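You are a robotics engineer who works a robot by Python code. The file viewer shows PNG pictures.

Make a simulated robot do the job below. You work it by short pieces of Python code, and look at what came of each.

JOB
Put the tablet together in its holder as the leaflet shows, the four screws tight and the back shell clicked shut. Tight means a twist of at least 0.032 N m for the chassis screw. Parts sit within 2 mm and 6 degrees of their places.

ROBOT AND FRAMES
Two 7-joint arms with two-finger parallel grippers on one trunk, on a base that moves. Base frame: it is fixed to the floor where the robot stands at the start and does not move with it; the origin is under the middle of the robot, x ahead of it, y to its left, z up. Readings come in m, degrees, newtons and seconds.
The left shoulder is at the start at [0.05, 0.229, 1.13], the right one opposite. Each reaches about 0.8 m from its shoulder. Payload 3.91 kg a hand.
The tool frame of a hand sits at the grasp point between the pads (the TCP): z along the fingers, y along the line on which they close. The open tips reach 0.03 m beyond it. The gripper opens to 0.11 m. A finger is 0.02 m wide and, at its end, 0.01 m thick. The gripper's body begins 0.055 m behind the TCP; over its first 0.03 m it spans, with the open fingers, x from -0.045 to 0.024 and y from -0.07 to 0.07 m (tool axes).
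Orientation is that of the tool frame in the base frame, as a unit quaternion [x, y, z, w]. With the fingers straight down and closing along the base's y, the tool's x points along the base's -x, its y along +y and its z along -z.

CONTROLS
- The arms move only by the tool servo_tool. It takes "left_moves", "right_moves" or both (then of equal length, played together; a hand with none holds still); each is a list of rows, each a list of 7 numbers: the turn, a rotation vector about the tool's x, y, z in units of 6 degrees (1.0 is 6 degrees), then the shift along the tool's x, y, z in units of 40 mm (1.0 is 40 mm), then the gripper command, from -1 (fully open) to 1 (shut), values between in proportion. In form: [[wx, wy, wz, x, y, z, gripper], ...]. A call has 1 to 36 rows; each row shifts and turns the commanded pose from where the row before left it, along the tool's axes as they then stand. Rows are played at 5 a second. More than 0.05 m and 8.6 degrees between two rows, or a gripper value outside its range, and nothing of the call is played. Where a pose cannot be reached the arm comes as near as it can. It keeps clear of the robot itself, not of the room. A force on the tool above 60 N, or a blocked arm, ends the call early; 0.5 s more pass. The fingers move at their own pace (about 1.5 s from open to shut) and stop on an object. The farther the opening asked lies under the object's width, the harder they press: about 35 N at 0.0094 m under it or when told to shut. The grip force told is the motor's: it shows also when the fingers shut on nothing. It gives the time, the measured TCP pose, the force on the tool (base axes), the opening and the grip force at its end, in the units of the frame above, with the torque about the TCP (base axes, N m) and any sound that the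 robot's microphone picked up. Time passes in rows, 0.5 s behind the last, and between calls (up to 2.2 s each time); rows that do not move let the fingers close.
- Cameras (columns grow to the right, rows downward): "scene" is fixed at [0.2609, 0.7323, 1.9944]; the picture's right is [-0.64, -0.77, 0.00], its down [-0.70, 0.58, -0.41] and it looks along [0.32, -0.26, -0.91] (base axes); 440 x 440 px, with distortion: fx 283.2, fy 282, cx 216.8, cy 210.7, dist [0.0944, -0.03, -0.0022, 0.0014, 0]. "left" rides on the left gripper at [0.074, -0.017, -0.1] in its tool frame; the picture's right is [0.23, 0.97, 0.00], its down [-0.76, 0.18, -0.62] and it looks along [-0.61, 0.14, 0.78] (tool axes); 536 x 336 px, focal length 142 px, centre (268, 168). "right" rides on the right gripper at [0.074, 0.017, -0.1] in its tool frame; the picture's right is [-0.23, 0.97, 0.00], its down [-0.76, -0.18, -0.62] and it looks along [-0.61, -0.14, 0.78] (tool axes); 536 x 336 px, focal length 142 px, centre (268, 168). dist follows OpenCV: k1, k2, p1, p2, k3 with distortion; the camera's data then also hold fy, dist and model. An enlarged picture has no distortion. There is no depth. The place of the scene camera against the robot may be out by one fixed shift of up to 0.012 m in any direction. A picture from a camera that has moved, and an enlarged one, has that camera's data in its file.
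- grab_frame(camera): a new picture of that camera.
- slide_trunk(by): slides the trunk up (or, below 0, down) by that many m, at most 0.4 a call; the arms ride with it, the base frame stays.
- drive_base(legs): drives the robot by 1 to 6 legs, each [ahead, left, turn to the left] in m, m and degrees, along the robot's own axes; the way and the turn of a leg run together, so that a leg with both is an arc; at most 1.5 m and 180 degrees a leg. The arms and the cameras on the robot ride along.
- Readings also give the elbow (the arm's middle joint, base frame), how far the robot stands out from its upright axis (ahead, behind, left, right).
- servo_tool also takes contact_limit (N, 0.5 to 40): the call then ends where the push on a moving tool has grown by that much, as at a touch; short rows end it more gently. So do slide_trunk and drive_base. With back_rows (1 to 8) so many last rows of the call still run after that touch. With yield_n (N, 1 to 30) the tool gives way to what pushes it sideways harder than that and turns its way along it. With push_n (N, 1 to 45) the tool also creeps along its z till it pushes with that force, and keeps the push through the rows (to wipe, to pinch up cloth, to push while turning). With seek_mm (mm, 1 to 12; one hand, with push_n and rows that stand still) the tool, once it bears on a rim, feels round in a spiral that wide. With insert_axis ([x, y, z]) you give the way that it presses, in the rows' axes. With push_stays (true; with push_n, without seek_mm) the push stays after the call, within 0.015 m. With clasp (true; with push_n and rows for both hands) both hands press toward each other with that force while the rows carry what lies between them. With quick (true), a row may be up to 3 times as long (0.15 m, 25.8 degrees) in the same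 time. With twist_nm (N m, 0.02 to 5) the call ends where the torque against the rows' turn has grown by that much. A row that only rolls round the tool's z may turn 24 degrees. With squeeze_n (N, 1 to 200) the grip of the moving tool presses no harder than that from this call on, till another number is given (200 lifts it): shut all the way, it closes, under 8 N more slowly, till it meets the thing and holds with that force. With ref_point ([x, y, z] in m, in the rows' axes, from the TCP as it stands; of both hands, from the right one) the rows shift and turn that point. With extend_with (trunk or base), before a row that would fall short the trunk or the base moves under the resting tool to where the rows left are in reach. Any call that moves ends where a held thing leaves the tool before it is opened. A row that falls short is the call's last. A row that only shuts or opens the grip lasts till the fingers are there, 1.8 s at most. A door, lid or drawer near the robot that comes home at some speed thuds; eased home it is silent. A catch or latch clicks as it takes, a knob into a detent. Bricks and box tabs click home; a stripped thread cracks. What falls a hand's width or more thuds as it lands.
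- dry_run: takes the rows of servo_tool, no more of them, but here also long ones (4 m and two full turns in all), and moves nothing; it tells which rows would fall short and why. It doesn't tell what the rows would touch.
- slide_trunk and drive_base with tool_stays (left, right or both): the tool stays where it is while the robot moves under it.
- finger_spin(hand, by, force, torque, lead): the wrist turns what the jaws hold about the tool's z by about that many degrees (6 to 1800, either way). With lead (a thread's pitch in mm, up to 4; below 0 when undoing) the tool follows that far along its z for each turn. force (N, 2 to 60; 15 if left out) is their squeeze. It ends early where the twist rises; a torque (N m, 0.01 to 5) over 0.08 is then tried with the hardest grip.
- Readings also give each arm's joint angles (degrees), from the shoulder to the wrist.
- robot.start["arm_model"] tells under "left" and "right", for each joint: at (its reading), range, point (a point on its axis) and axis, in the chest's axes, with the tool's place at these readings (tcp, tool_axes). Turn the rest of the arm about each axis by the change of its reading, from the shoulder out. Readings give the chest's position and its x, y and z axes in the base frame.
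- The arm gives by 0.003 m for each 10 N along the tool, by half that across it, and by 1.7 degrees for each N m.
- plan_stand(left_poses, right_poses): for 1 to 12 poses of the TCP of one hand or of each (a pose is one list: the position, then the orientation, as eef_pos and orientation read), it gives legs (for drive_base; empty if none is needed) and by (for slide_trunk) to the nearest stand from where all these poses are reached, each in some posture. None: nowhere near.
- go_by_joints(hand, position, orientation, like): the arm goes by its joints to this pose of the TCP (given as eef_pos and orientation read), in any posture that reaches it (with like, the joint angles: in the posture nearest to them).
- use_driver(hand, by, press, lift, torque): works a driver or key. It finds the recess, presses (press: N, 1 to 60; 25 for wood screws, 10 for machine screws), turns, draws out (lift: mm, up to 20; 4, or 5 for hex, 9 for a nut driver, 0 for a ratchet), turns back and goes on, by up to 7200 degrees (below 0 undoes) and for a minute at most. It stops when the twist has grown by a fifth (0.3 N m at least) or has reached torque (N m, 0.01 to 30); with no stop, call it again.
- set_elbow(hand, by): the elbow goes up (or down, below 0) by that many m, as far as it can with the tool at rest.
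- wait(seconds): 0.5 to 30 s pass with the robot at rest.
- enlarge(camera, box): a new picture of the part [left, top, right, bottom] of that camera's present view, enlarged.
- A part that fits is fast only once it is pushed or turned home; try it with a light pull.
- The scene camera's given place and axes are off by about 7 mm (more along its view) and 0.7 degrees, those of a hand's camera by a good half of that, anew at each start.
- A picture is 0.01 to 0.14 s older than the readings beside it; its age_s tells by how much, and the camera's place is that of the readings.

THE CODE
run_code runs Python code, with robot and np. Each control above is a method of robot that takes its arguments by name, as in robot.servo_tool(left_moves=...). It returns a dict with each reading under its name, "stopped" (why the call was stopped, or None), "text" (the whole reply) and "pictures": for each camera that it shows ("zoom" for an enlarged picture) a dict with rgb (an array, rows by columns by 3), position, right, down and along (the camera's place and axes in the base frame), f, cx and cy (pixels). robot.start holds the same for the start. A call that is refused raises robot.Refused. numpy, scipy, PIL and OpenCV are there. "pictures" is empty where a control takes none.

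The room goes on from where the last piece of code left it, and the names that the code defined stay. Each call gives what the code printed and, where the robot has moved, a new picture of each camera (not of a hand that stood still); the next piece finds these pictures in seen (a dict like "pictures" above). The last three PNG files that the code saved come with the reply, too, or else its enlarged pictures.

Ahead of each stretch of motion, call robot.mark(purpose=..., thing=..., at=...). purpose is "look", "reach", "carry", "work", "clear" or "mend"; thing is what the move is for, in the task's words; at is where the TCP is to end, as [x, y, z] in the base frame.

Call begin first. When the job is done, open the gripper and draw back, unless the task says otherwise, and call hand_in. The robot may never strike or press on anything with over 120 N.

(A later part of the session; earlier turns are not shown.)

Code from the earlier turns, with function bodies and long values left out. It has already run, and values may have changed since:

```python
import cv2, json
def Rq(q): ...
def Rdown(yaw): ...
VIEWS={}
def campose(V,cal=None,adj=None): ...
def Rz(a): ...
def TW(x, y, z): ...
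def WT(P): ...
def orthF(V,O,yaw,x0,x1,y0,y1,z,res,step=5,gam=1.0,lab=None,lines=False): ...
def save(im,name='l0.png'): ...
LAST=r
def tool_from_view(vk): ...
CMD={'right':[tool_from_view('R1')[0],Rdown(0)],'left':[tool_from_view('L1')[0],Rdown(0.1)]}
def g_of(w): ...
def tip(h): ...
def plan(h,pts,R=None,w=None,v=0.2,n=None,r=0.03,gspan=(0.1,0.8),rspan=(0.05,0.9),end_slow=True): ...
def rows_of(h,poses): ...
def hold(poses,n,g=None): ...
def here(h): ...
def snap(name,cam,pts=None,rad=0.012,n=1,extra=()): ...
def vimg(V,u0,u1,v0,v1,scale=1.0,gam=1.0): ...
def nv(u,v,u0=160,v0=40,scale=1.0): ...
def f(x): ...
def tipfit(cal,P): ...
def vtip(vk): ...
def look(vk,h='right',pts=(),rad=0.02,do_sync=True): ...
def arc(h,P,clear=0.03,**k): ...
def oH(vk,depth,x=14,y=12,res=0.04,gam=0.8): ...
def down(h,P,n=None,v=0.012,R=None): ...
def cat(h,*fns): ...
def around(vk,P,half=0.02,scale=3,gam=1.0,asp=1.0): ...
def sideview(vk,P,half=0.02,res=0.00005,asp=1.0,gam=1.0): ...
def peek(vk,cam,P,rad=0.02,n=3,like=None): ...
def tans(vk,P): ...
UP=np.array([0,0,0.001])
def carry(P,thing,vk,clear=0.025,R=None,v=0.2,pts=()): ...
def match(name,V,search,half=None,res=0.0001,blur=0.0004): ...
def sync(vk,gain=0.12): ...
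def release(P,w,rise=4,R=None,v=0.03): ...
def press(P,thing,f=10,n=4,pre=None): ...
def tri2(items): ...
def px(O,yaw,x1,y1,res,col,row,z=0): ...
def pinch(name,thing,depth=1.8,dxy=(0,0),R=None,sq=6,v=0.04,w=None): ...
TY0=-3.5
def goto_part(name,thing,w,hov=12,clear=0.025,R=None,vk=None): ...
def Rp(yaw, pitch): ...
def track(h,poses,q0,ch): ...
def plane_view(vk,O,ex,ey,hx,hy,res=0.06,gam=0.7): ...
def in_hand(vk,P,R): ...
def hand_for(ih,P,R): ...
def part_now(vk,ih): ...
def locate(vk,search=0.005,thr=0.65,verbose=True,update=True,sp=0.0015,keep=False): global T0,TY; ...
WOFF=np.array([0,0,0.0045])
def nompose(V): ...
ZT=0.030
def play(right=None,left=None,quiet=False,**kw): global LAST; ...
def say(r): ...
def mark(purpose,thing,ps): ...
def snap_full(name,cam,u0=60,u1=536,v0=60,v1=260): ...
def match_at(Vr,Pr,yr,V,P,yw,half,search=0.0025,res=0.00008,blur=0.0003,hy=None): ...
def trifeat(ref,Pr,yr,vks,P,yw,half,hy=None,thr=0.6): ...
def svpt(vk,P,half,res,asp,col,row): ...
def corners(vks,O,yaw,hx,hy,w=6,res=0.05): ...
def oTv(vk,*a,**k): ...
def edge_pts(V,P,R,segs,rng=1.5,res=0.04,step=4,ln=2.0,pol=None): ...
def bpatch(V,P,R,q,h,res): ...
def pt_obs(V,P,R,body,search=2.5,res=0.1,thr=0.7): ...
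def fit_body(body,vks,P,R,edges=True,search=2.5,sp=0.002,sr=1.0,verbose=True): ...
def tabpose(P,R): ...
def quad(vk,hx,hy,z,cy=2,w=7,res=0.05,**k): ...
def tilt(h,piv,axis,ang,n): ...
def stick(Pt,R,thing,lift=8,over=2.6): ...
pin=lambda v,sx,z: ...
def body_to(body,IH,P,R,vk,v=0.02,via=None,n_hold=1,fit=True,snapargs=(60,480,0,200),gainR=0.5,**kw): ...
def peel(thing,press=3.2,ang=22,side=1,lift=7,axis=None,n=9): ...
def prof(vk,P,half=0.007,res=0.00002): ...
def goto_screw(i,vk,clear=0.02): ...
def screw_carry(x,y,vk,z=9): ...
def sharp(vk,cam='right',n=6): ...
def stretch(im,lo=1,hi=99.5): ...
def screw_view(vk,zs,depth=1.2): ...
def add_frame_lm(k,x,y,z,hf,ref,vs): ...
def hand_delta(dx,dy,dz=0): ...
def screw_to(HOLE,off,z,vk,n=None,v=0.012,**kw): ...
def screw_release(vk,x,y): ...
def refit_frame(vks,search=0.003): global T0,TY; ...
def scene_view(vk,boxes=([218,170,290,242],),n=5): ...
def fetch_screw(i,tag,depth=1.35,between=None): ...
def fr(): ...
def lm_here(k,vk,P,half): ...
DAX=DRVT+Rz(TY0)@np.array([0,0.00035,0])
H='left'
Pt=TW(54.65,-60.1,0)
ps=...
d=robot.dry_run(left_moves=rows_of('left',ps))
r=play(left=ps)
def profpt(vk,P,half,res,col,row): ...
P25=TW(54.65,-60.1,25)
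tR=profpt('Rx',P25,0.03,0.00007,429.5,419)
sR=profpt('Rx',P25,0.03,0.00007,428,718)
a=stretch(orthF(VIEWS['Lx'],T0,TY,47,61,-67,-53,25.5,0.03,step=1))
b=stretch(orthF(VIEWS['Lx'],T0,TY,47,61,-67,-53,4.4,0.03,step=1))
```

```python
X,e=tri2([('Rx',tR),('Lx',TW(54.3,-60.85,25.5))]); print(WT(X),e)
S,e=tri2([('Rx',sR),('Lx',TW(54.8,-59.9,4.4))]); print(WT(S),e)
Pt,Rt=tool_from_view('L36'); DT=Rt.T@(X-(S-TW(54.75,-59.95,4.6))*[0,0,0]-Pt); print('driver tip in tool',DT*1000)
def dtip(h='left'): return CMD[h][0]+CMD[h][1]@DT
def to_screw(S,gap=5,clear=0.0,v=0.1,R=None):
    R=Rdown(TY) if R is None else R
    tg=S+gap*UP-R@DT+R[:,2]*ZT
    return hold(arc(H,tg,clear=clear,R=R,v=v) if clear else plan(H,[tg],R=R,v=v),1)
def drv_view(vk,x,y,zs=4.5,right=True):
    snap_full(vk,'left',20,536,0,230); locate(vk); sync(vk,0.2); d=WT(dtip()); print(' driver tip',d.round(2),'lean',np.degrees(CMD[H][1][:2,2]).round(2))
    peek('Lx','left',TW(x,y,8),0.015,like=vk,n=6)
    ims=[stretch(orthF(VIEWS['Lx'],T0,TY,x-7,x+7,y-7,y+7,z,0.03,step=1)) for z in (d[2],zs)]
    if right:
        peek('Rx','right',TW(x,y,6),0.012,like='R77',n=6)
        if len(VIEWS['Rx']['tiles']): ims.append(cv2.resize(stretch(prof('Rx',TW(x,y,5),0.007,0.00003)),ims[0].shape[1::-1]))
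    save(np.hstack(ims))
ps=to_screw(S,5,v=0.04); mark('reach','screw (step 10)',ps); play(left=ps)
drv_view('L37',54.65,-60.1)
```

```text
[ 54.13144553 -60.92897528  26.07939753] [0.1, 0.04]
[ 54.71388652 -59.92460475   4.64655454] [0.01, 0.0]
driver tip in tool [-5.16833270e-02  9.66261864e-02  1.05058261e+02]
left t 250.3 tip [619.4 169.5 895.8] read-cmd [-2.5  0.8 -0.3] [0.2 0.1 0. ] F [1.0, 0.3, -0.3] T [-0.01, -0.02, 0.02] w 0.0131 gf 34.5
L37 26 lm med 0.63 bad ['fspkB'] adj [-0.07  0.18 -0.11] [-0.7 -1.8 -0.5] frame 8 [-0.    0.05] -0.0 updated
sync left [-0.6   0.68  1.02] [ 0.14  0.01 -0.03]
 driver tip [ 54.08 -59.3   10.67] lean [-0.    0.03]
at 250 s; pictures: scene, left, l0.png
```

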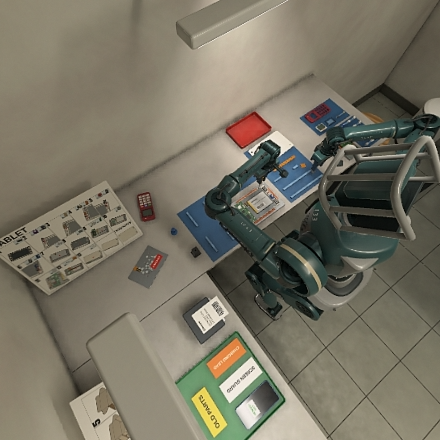

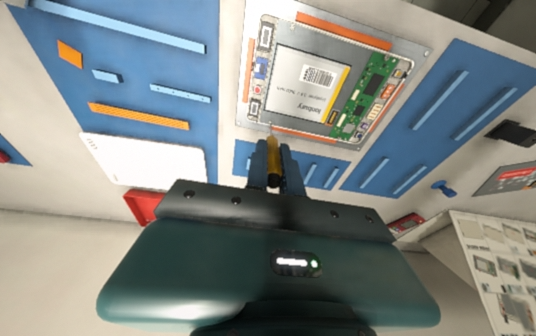

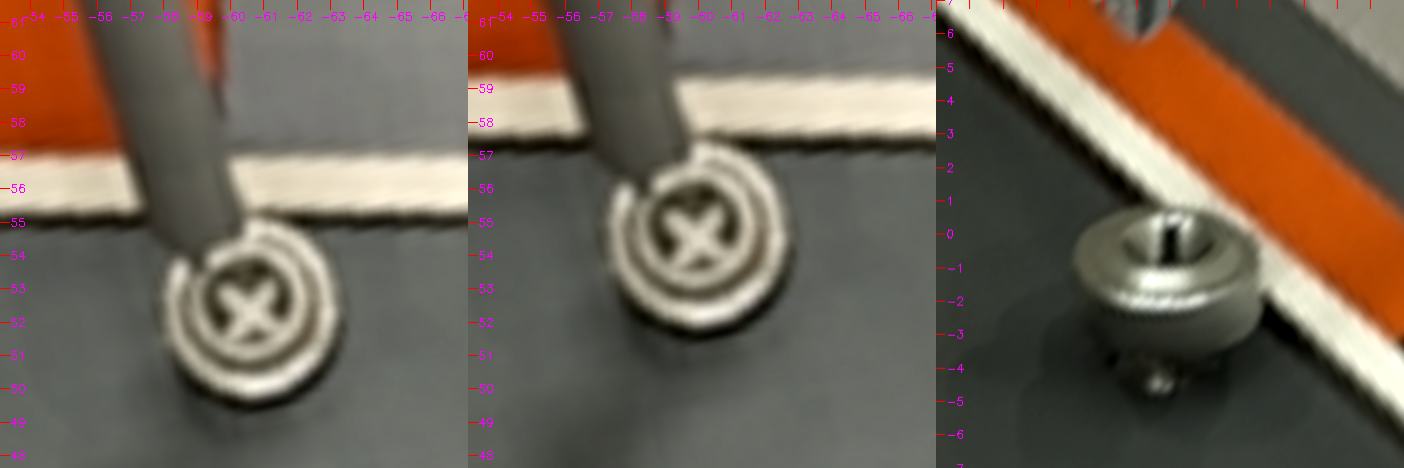

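```python
ps=hold(down(H,tip(H)+Rz(TY)@np.array([0.0005,-0.0005,-0.0015]),n=1),1); play(left=ps)
mark('work','screw (step 10)',ps)
print(LAST['left_joints'] if 'left_joints' in LAST else LAST.keys())
r=robot.use_driver(hand='left',by=2500,press=10,torque=0.045); LAST=r
print(r['text'])
```

```text
left t 250.8 tip [619.3 169.7 895.3] read-cmd [ 0.2 -0.8  1.2] [0.2 0.1 0. ] F [-0.3, -0.8, -0.5] T [-0.02, 0.0, -0.03] w 0.0131 gf 35.0
dict_keys(['stopped', 'text', 'time', 'left_eef_pos', 'left_orientation', 'left_wrist_force', 'left_torque', 'left_width', 'left_grasp_force', 'left_joint angles', 'left_elbow', 'right_eef_pos', 'right_orientation', 'right_wrist_force', 'right_torque', 'right_width', 'right_grasp_force', 'right_joint angles', 'right_elbow', "left joints allow a turn about the tool's z of", 'trunk travel left (down, up)', 'robot x, y, heading', 'stands out', 'chest position', 'chest axes', 'pictures'])
Traceback (most recent call last):
  File "code151", line 4, in <module>
    r=robot.use_driver(hand='left',by=2500,press=10,torque=0.045); LAST=r
Refused: null is not a number from 0 to 20
at 251 s; pictures: scene
```

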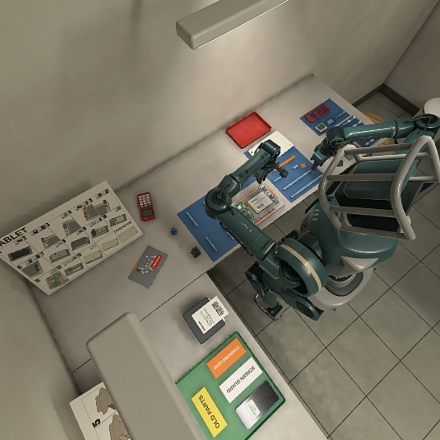

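```python
print(LAST['left_joint angles'],LAST["left joints allow a turn about the tool's z of"])
r=robot.use_driver(hand='left',by=2500,press=10,lift=4,torque=0.045); LAST=r
print(r['text'])
```

```text
[91.6, 8.4, -93.8, 92.7, 91.4, -86.5, 80.7] [250.0, -90.0]
time: 312.3
left_eef_pos: [0.6187, 0.1704, 0.9276]
left_orientation: [0.929, -0.371, 0.0, 0.002]
left_wrist_force: [0.6, -1.0, -0.2]
left_torque: [0.04, 0.03, -0.01]
left_width: 0.0131
left_grasp_force: 35.5
left_joint angles: [85.4, 9.0, -87.6, 93.4, 85.7, -91.7, -139.3]
left_elbow: [0.5649, 0.4712, 1.1096]
right_eef_pos: [0.5206, -0.1085, 0.8741]
right_orientation: [0.032, 0.999, 0.0, -0.003]
right_wrist_force: [0.5, 0.2, -0.2]
right_torque: [0.0, 0.0, 0.0]
right_width: 0.0333
right_grasp_force: 0.1
right_joint angles: [78.2, 82.2, -93.0, 131.8, -100.9, 80.3, -125.7]
right_elbow: [0.3192, -0.3202, 1.1178]
trunk travel left (down, up): [-0.353, 0.15]
robot x, y, heading: [0.2096, 0.2095, 0.0]
stands out: [0.499, 0.295, 0.308, 0.596]
chest position: [0.2099, 0.2098, 1.1334]
chest axes: [[1.0, -0.0007, 0.0], [0.0007, 1.0, 0.0001], [0.0, -0.0001, 1.0]]
turned: 41.0
at 312 s; pictures: scene, left
```

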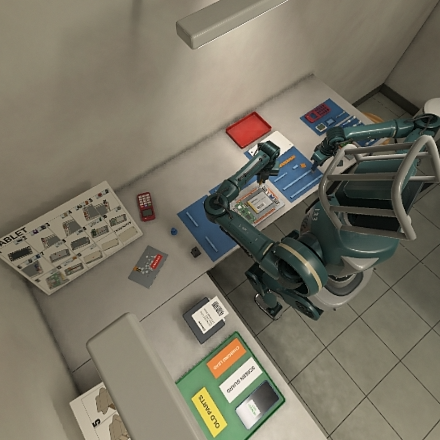

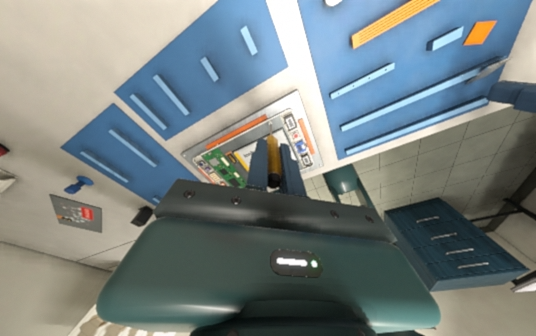

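```python
def resync(h):
    CMD[h]=[np.array(LAST[h+'_eef_pos'])-WOFF,Rq(LAST[h+'_orientation'])]
print({k:v for k,v in r.items() if k not in('text','pictures')}.keys(), r['stopped'])
resync('left')
drv_view('L38',54.65,-60.1)
```

```text
dict_keys(['stopped', 'time', 'left_eef_pos', 'left_orientation', 'left_wrist_force', 'left_torque', 'left_width', 'left_grasp_force', 'left_joint angles', 'left_elbow', 'right_eef_pos', 'right_orientation', 'right_wrist_force', 'right_torque', 'right_width', 'right_grasp_force', 'right_joint angles', 'right_elbow', 'trunk travel left (down, up)', 'robot x, y, heading', 'stands out', 'chest position', 'chest axes', 'turned']) None
L38 22 lm med 0.86 bad [] adj [ 0.01 -0.12 -0.03] [ 0.2 -3.1 -0.5] frame 5 [-0.48  0.01] -0.03 updated
sync left [ 0.37 -0.11  0.23] [ 0.04 -0.05 -0.07]
 driver tip [ 54.55 -59.73   7.17] lean [-0.07 -0.2 ]
at 312 s; pictures: l0.png
```

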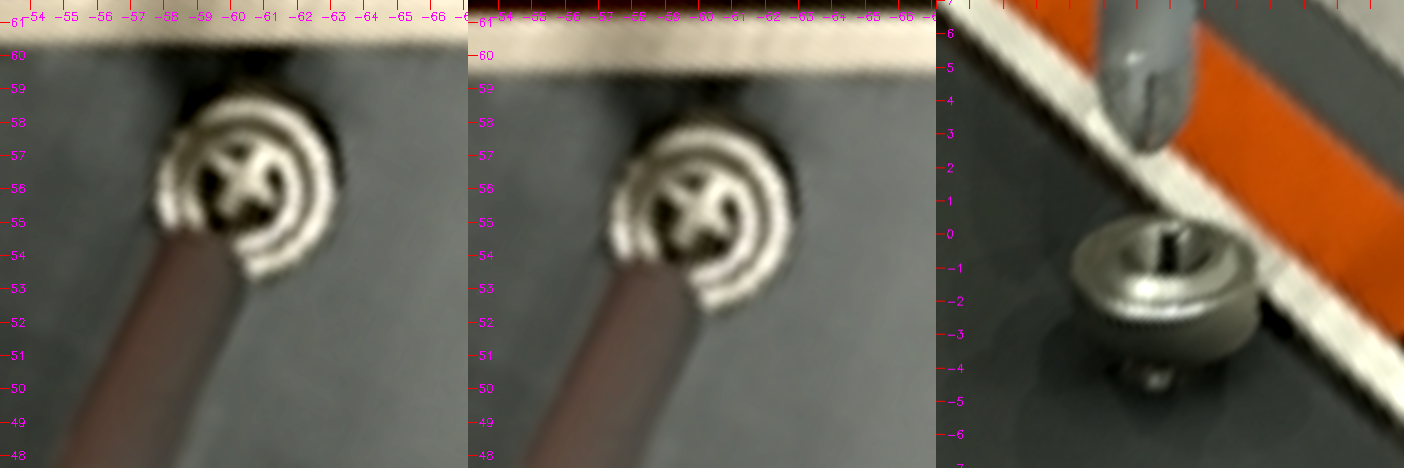

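```python
def drive(by=2500,press=10,lift=4,torque=0.045):
    global LAST
    t0=LAST['time']; r=robot.use_driver(hand='left',by=by,press=press,lift=lift,torque=torque); LAST=r
    print('dt',round(r['time']-t0,1),'stopped',r['stopped'],'j7',r['left_joint angles'][6],'F',r['left_wrist_force'],'T',r['left_torque']); say(r); resync('left'); return r
r=drive()
drv_view('L39',54.65,-60.1)
```

```text
dt 53.9 stopped None j7 -126.7 F [-0.1, 0.2, 0.1] T [0.03, 0.02, 0.02]
>> turned: 928.0
L39 23 lm med 0.87 bad ['g3'] adj [ 0.06 -0.14 -0.  ] [ 0.4 -2.1  0.2] frame 5 [-0.1  -0.05] 0.1 updated
sync left [ 1.11  0.16 -0.11] [-0.03  0.04 -0.08]
 driver tip [ 54.2  -59.11   7.43] lean [0.16 0.18]
at 366 s; pictures: scene, left, l0.png
```

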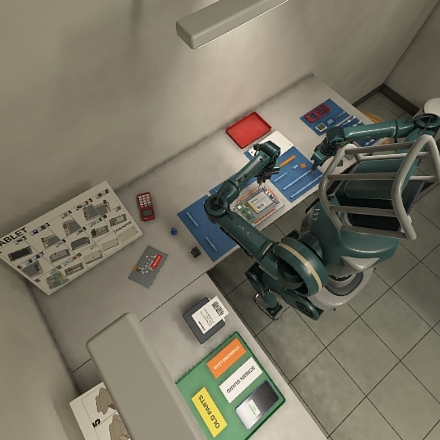

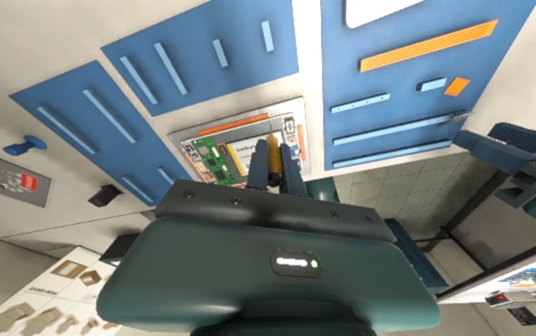

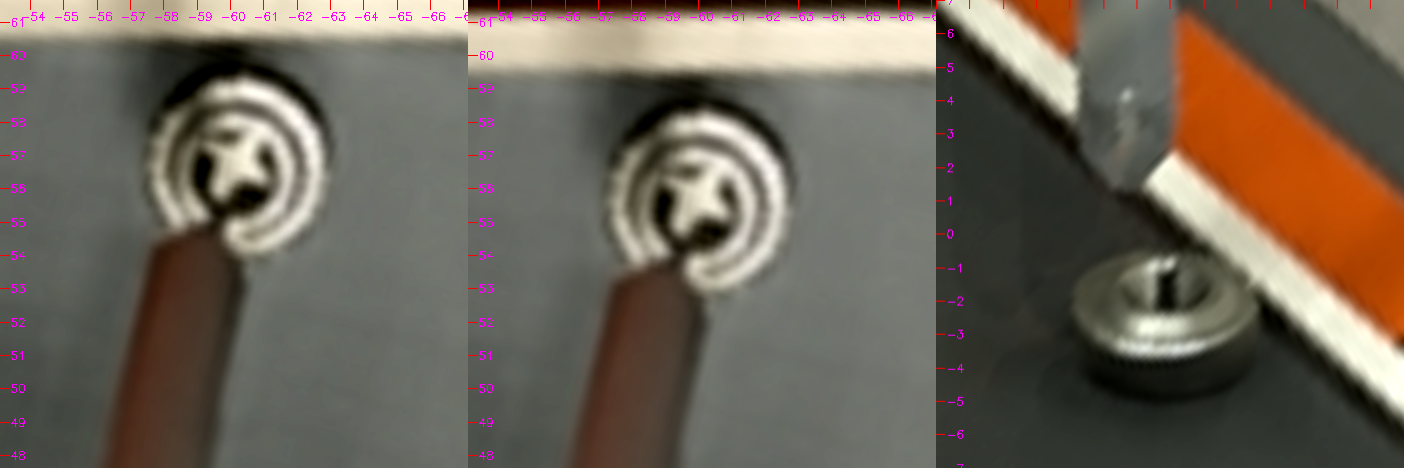

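```python
r=drive()
drv_view('L40',54.65,-60.1,zs=3.0)
```

```text
dt 22.3 stopped the twist has grown j7 -63.6 F [-0.4, 0.3, -0.7] T [-0.01, 0.02, 0.0]
>> turned: 396.0
>> stopped: the twist has grown
L40 19 lm med 1.25 bad [] adj [ 0.06  0.06 -0.09] [ 1.3 -1.  -0.3] frame 6 [-0.21  0.03] -0.01 updated
sync left [1.27 0.87 0.46] [0.1  0.02 0.07]
 driver tip [ 55.2  -59.68   2.71] lean [ 0.42 -0.22]
at 388 s; pictures: scene, left, l0.png
```

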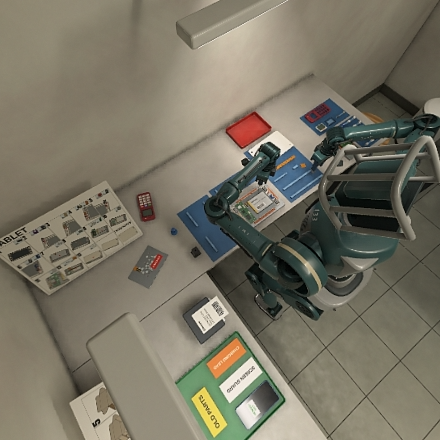

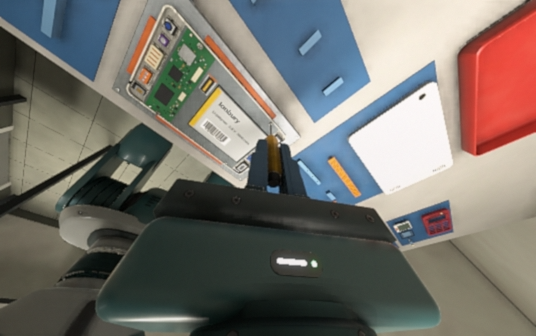

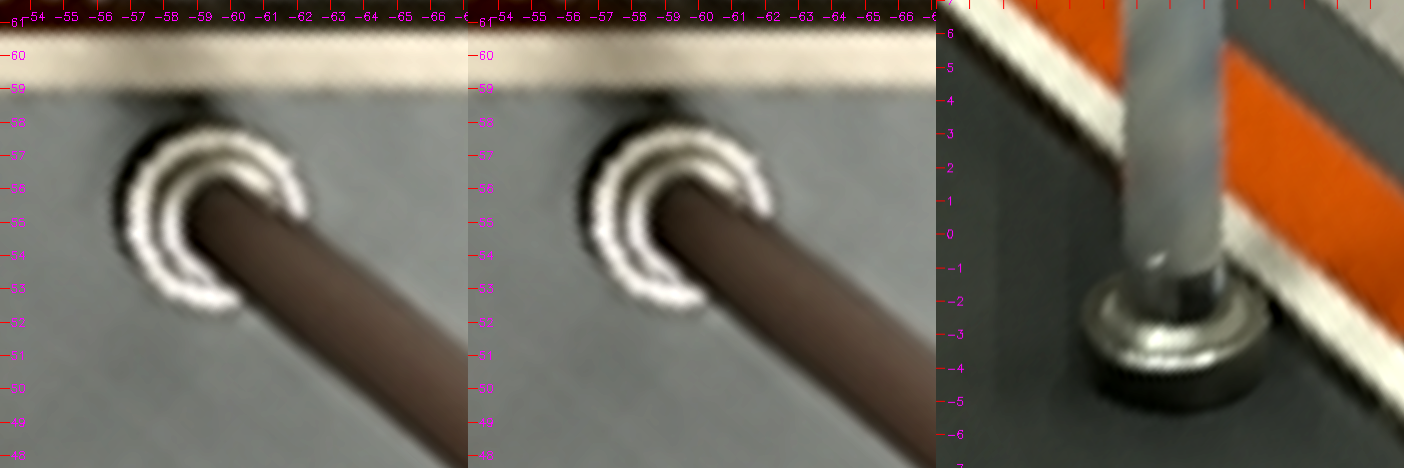

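```python
save(np.vstack([np.hstack([stretch(oH(v,55.2,12,9,0.07)) for v in ('L35','L36','L38','L39','L40')]),np.hstack([stretch(oH(v,-20,12,9,0.07)) for v in ('L35','L36','L38','L39','L40')]),np.hstack([stretch(oH(v,-75,6,4.5,0.035)) for v in ('L35','L36','L38','L39','L40')])]))
```

```text
at 388 s; pictures: l0.png
```

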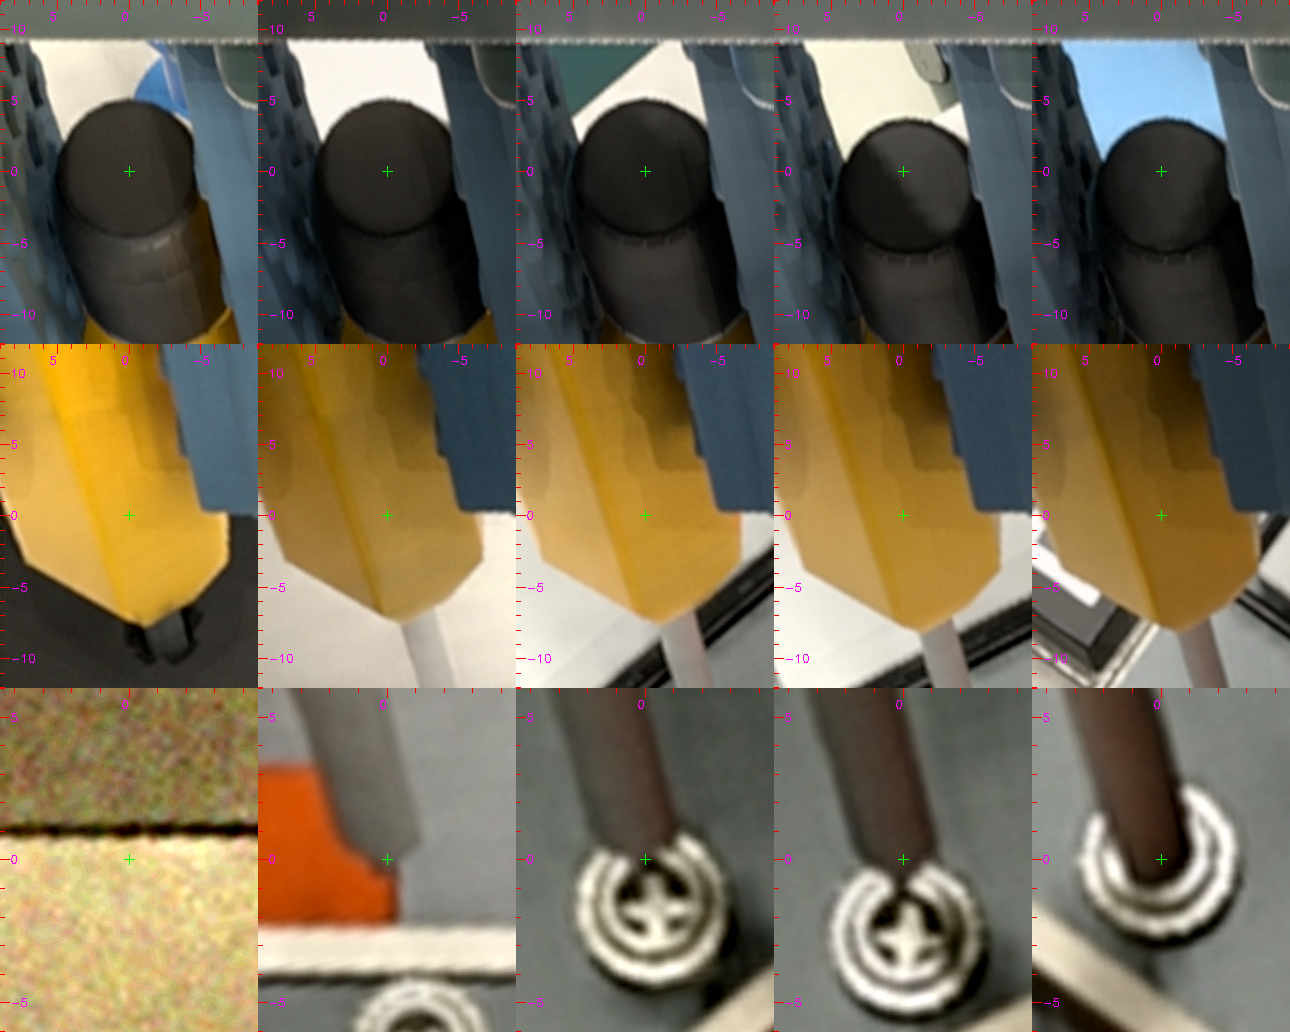

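```python
DT=DT+[0,0,0.00125]
def next_screw(x,y,vk,right=False):
    R=Rdown(TY); S=TW(x,y,4.6); a=tip(H); tg=S+5*UP-R@DT+R[:,2]*ZT
    ps=cat(H,lambda:plan(H,[a+6*UP],n=2),lambda:hold(arc(H,tg,clear=0.012,R=R,v=0.12),1))
    mark('reach','screw (step 10)',ps); play(left=ps); drv_view(vk,x,y,right=right)
next_screw(-54.65,-60.1,'L41')
peek('Rx','right',TW(54.65,-60.1,3),0.012,like='R77',n=6); save(stretch(prof('Rx',TW(54.65,-60.1,0.85),0.007,0.00003)),'l1.png')
```

```text
Traceback (most recent call last):
  File "code157", line 6, in <module>
    next_screw(-54.65,-60.1,'L41')
    ~~~~~~~~~~^^^^^^^^^^^^^^^^^^^^
  File "code157", line 5, in next_screw
    mark('reach','screw (step 10)',ps); play(left=ps); drv_view(vk,x,y,right=right)
                                        ~~~~^^^^^^^^^
  File "code70", line 16, in play
    r=robot.servo_tool(**a,**kw); LAST=r
Refused: the rows must be a list of 1 to 36 entries
at 388 s; pictures: none, as the robot has not moved
```

```python
def yaw_of(R): return np.degrees(np.arctan2(-R[1,0],-R[0,0]))
def next_screw(x,y,vk,right=False,yaw=None):
    R=Rdown(yaw_of(CMD[H][1]) if yaw is None else yaw); S=TW(x,y,4.6); a=tip(H); tg=S+5*UP-R@DT+R[:,2]*ZT
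    ps=cat(H,lambda:plan(H,[a+6*UP],n=2),lambda:hold(arc(H,tg,clear=0.012,R=R,v=0.12),1))
    mark('reach','screw (step 10)',ps); play(left=ps); drv_view(vk,x,y,right=right)
print(yaw_of(CMD[H][1]))
next_screw(-54.65,-60.1,'L41')
peek('Rx','right',TW(54.65,-60.1,3),0.012,like='R77',n=6); save(stretch(prof('Rx',TW(54.65,-60.1,0.85),0.007,0.00003)),'l1.png')
```

```text
-147.93753212970876
left t 390.7 tip [509.6 176.4 897. ] read-cmd [-1.3 -2.  -0.3] [ 0.1 -0.1  0.1] F [0.5, -0.3, -0.8] T [0.01, 0.01, 0.01] w 0.0131 gf 34.8
L41 19 lm med 0.66 bad ['fspkB'] adj [ 0.12 -0.07 -0.02] [ 0.7 -0.1 -0.9] frame 4 [0.18 0.02] 0.03 updated
sync left [-0.47 -0.83 -0.1 ] [ 0.24 -0.1   0.03]
 driver tip [-55.26 -60.89   9.5 ] lean [0.02 0.05]
at 391 s; pictures: scene, left, l0.png, l1.png
```

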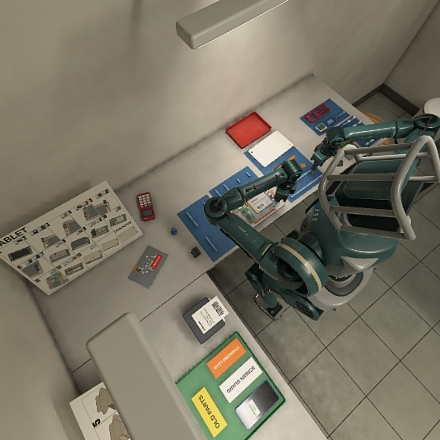

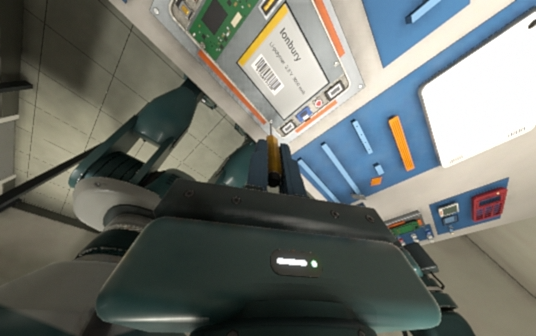

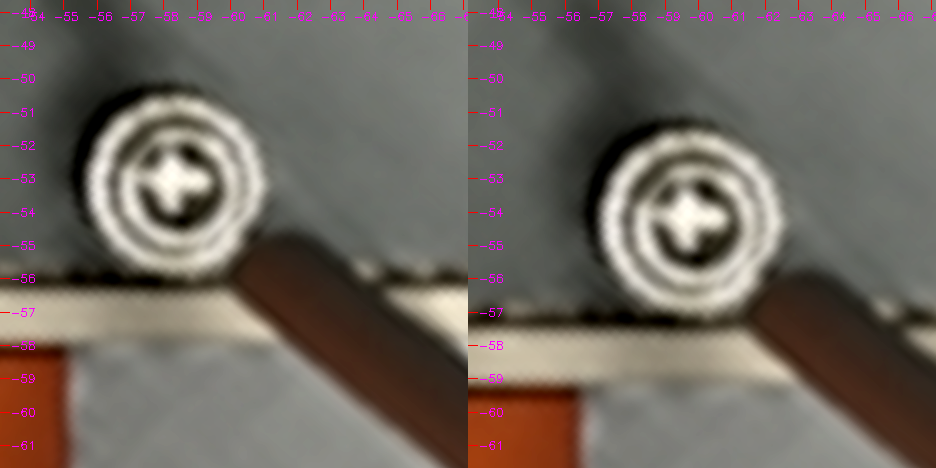

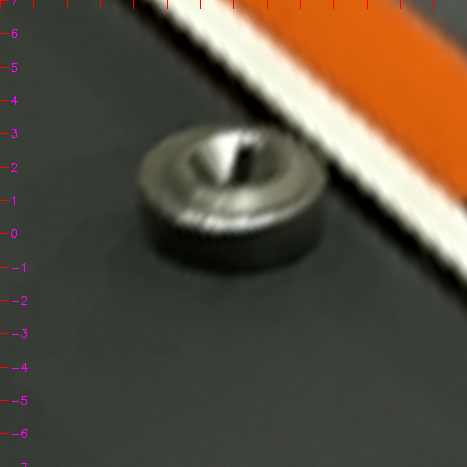

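```python
ps=hold(down(H,tip(H)+Rz(TY)@np.array([0.0008,0.0010,-0.0008]),n=1),1); play(left=ps)
mark('work','screw (step 10)',ps)
r=drive()
drv_view('L42',-54.65,-60.1,right=False)
save(np.hstack([stretch(oH(v,55.2,12,9,0.07)) for v in ('L40','L42')]),'l1.png')
```

```text
left t 391.2 tip [510.  176.5 896.1] read-cmd [-1.6 -1.  -2.3] [ 0.1 -0.1  0.1] F [0.3, -0.4, -0.7] T [0.02, -0.03, -0.02] w 0.0131 gf 34.9
dt 35.3 stopped the bit has found no recess j7 134.8 F [-0.2, 0.0, 4.6] T [0.02, 0.09, -0.01]
>> turned: 0.0
>> stopped: the bit has found no recess
L42 17 lm med 0.66 bad [] adj [-0.05  0.03 -0.12] [-0.6 -1.2 -0.7] frame 6 [ 0.02 -0.2 ] -0.04 updated
sync left [-0.04  0.14  1.02] [ 0.02 -0.09 -0.06]
 driver tip [-54.5  -60.3    5.01] lean [-0.01  0.11]
at 427 s; pictures: scene, left, l0.png, l1.png
```

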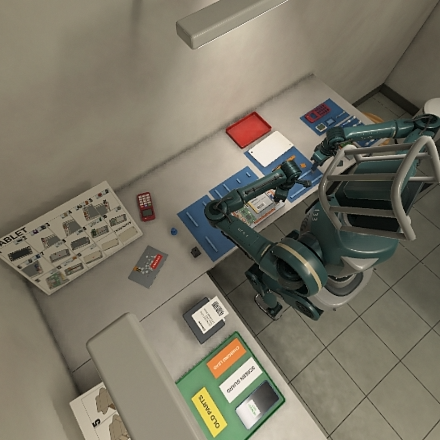

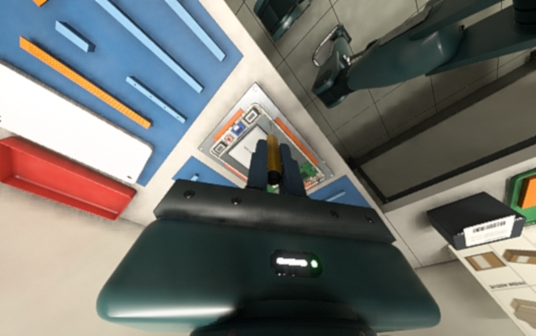

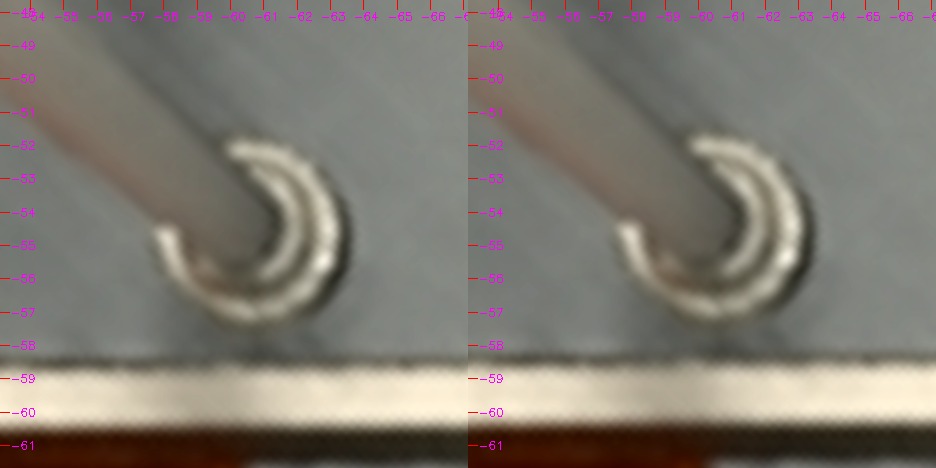

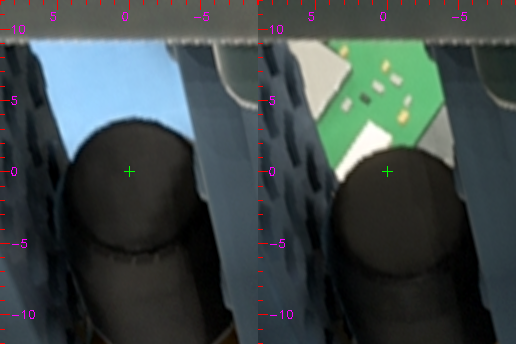

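```python
def cap_slide(vk,ref='L36'):
    best=None
    A=oH(ref,55.2,9,7,0.07).astype(np.float32).mean(2)
    return None
DT=DT+[0,0,0.0018]
ps=hold(down(H,tip(H)+5.0*UP,n=2),1); mark('mend','screw (step 10)',ps); play(left=ps)
drv_view('L43',-54.65,-60.1,right=False)
save(np.vstack([np.hstack([stretch(oH(v,55.2,12,9,0.07)) for v in ('L36','L40','L41','L42','L43')]),np.hstack([stretch(oH(v,-20,12,9,0.07)) for v in ('L36','L40','L41','L42','L43')]),np.hstack([stretch(oH(v,-75,6,4.5,0.035)) for v in ('L36','L40','L41','L42','L43')])]),'l1.png')
```

```text
left t 427.3 tip [509.9 175.6 897.4] read-cmd [-2.   0.3 -3.9] [-0.  0.  0.] F [0.2, -0.2, 0.5] T [-0.06, 0.0, 0.01] w 0.0131 gf 34.9
L43 18 lm med 0.89 bad [] adj [-0.09  0.06 -0.15] [-1.5 -0.9  0.1] frame 6 [0.01 0.03] 0.01 updated
sync left [ 0.06  0.16 -2.86] [-0.03 -0.01 -0.05]
 driver tip [-54.46 -60.16   5.35] lean [-0.01  0.11]
at 427 s; pictures: scene, l0.png, l1.png
```

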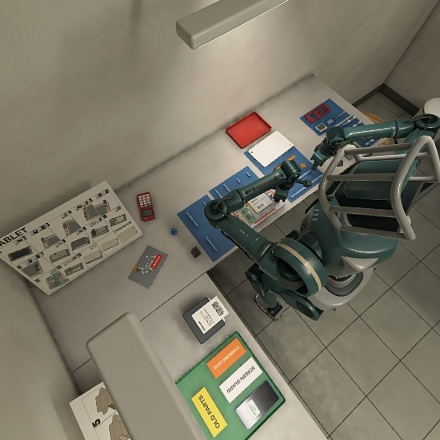

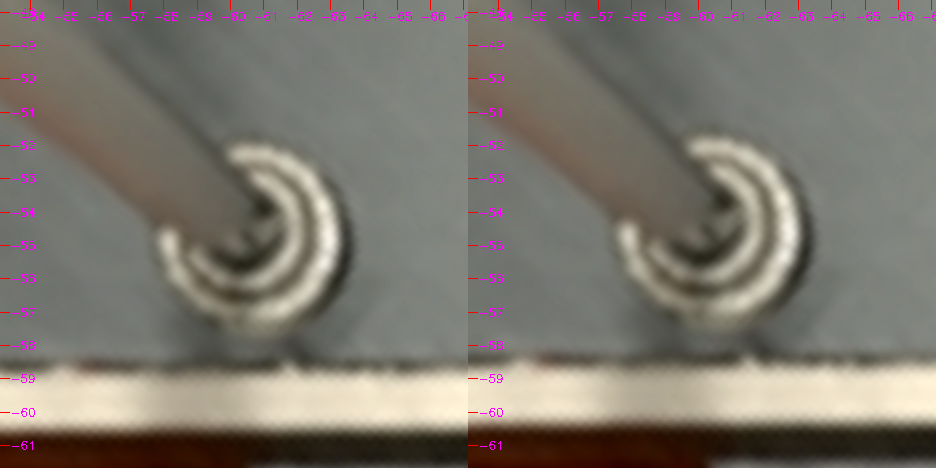

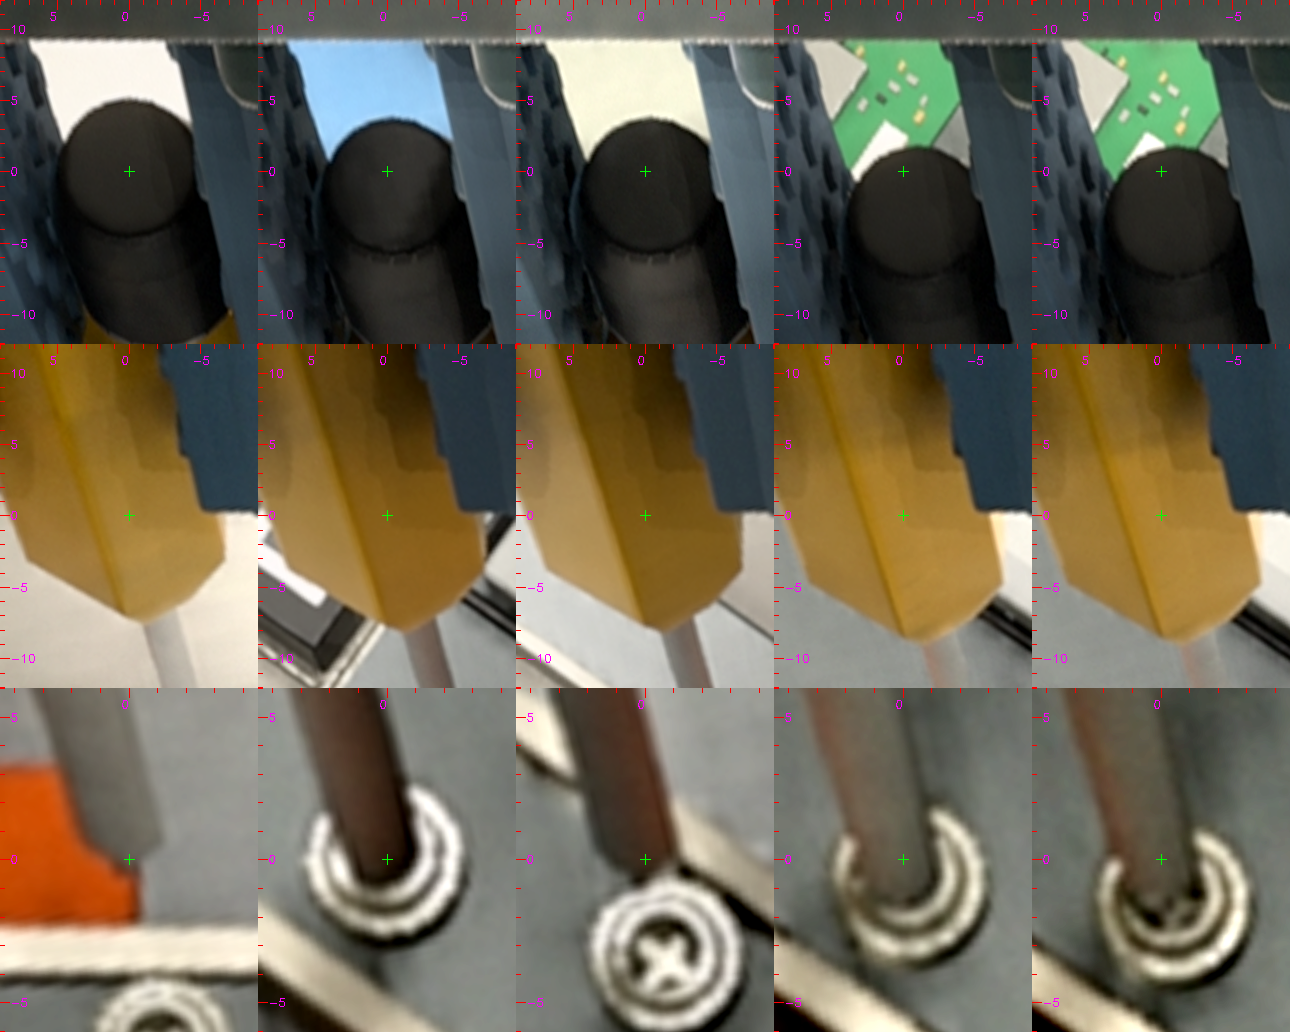

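```python
ps=hold(down(H,tip(H)+3.2*UP,n=1),1); play(left=ps)
mark('work','screw (step 10)',ps)
r=drive()
drv_view('L44',-54.65,-60.1,right=False)
save(np.hstack([stretch(oH(v,55.2,12,9,0.07)) for v in ('L43','L44')]),'l1.png')
```

```text
left t 427.8 tip [510.  175.8 897.8] read-cmd [-0.7 -0.  -0.4] [0. 0. 0.] F [-0.2, -0.6, -0.8] T [-0.01, -0.04, -0.02] w 0.0131 gf 34.9
dt 48.7 stopped None j7 -134.4 F [-0.1, 0.2, 0.2] T [0.0, 0.01, 0.04]
>> turned: 121.0
L44 15 lm med 0.62 bad ['fspkB'] adj [-0.05 -0.04 -0.11] [ 0.2 -2.2 -0.3] frame 8 [-0.08 -0.13] -0.06 updated
sync left [ 0.01 -0.03 -0.1 ] [ 0.   -0.04  0.02]
 driver tip [-54.78 -59.77   7.49] lean [-0.13  0.21]
at 477 s; pictures: scene, left, l0.png, l1.png
```

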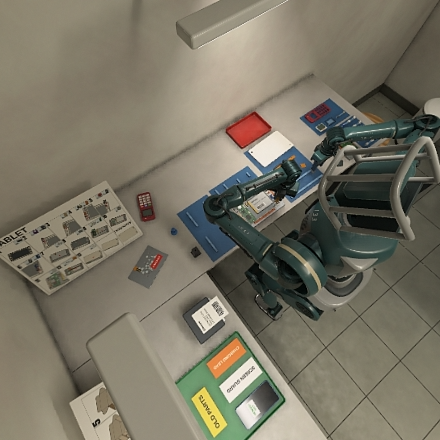

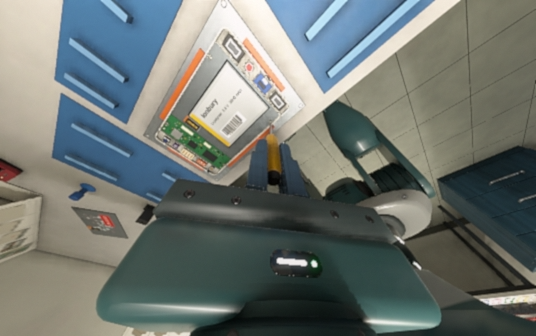

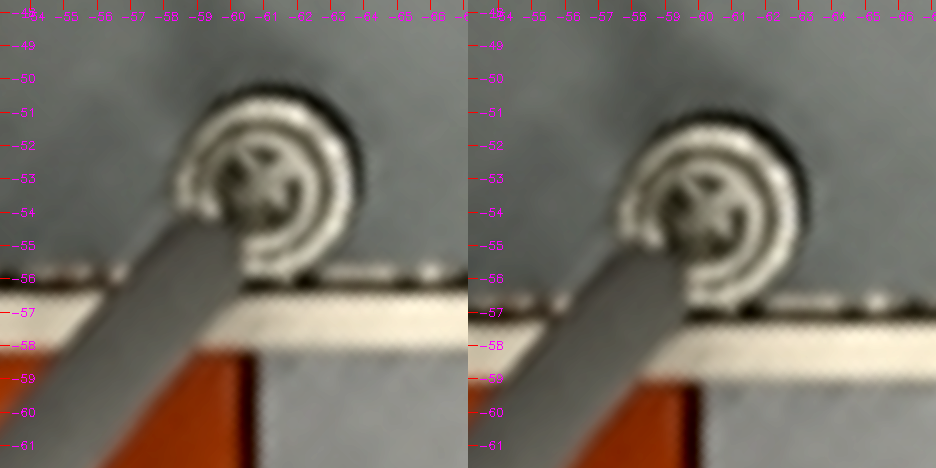

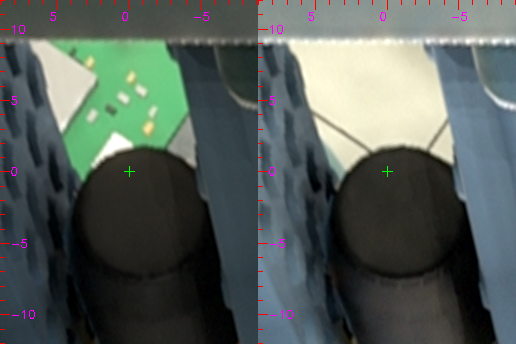

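```python
r=drive()
drv_view('L45',-54.65,-60.1,zs=3.4,right=False)
save(np.hstack([stretch(oH(v,55.2,12,9,0.07)) for v in ('L44','L45')]),'l1.png')
```

```text
dt 50.6 stopped None j7 -131.7 F [-0.7, 0.1, -0.3] T [0.0, 0.0, 0.0]
>> turned: 788.0
L45 15 lm med 0.71 bad ['fspkB'] adj [ 0.07 -0.11 -0.06] [ 0.6 -1.8 -1. ] frame 8 [0.16 0.22] -0.14 updated
sync left [2.07 0.99 0.49] [-0.05 -0.03 -0.03]
 driver tip [-54.69 -59.24   8.18] lean [0.01 0.25]
at 527 s; pictures: scene, l0.png, l1.png
```

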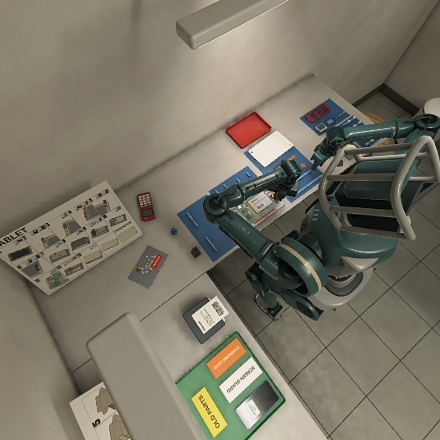

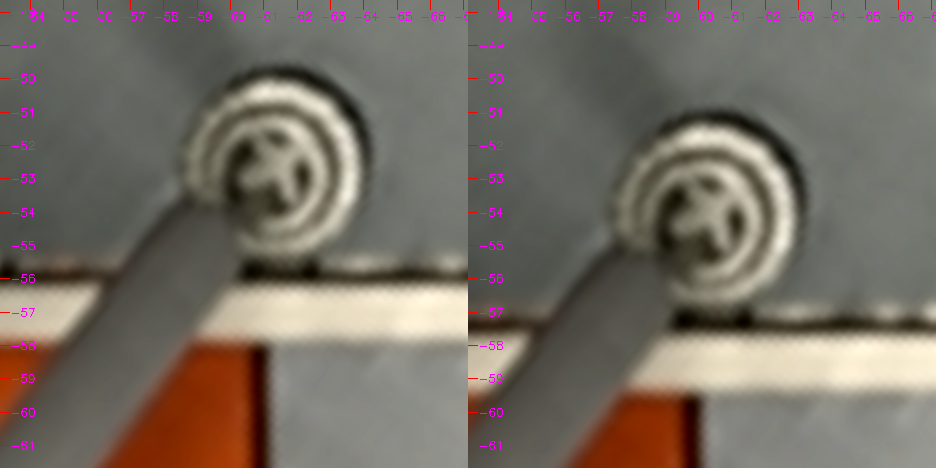

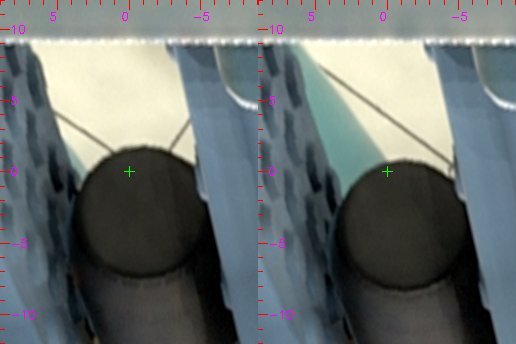

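```python
DT=DT+[0,0,0.0009]
r=drive()
drv_view('L46',-54.65,-60.1,zs=2.9,right=False)
save(np.hstack([stretch(oH(v,55.2,12,9,0.07)) for v in ('L45','L46')]),'l1.png')
```

```text
dt 10.7 stopped the twist has grown j7 -100.1 F [-0.5, 0.3, -0.3] T [0.02, 0.01, 0.01]
>> turned: 201.0
>> stopped: the twist has grown
L46 19 lm med 0.74 bad ['fspkB'] adj [-0.01 -0.05 -0.04] [ 1.7 -1.1 -0.7] frame 8 [-0.1  -0.03] 0.02 updated
sync left [1.64 0.97 0.54] [ 0.13 -0.   -0.06]
 driver tip [-54.43 -59.98   1.73] lean [ 0.04 -0.34]
at 538 s; pictures: scene, left, l0.png, l1.png
```

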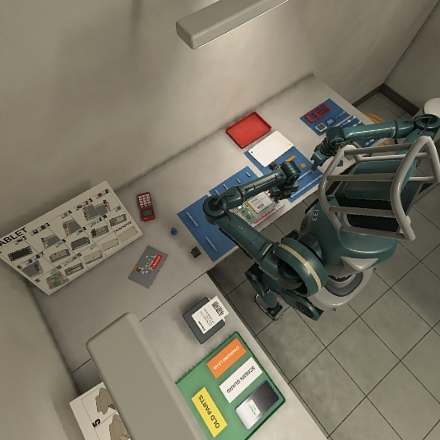

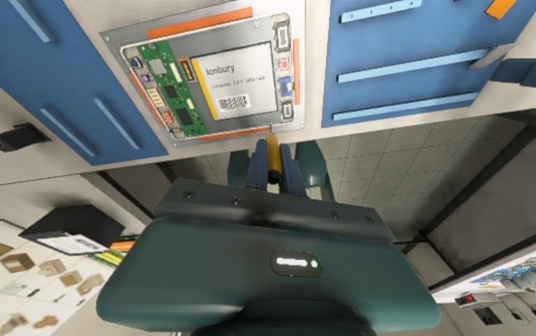

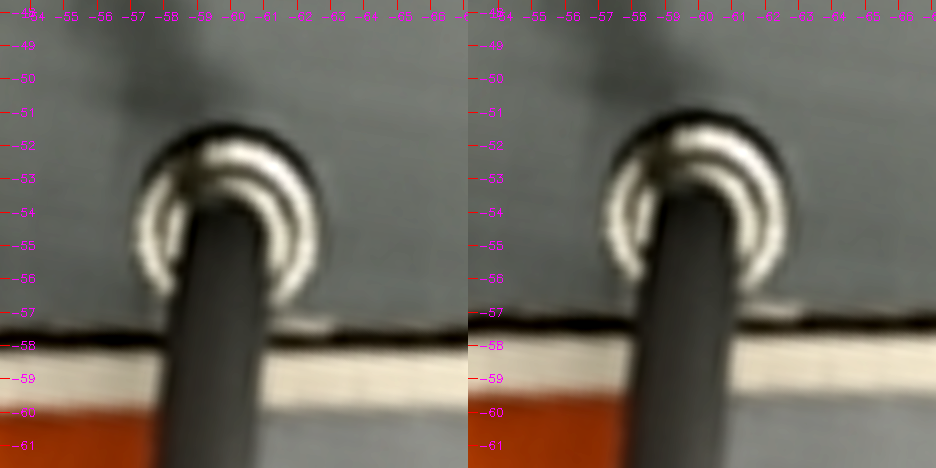

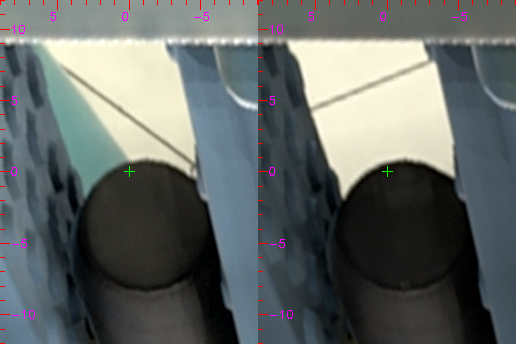

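```python
next_screw(-54.65,60.1,'L47')
peek('Ly','left',TW(-54.65,-60.1,3),0.012,like='L47',n=6); peek('Lz','left',TW(54.65,-60.1,3),0.012,like='L47',n=6)
save(np.hstack([stretch(prof('Ly',TW(-54.65,-60.1,0.85),0.007,0.00003)),stretch(prof('Lz',TW(54.65,-60.1,0.85),0.007,0.00003))]),'l1.png')
```

```text
left t 540.4 tip [517.4 296.4 899.7] read-cmd [-1.  -0.5 -0.7] [ 0.4  0.  -0.1] F [-0.2, -0.6, -0.4] T [0.01, -0.03, 0.0] w 0.0131 gf 35.4
L47 16 lm med 0.58 bad ['fspkB'] adj [ 0.03 -0.08 -0.07] [ 0.7 -2.3  0.4] frame 8 [-0.   -0.09] -0.02 updated
sync left [-0.27 -0.09 -0.31] [ 0.33  0.01 -0.14]
 driver tip [-54.94  60.16   9.29] lean [-0.    0.07]
at 540 s; pictures: scene, left, l0.png, l1.png
```

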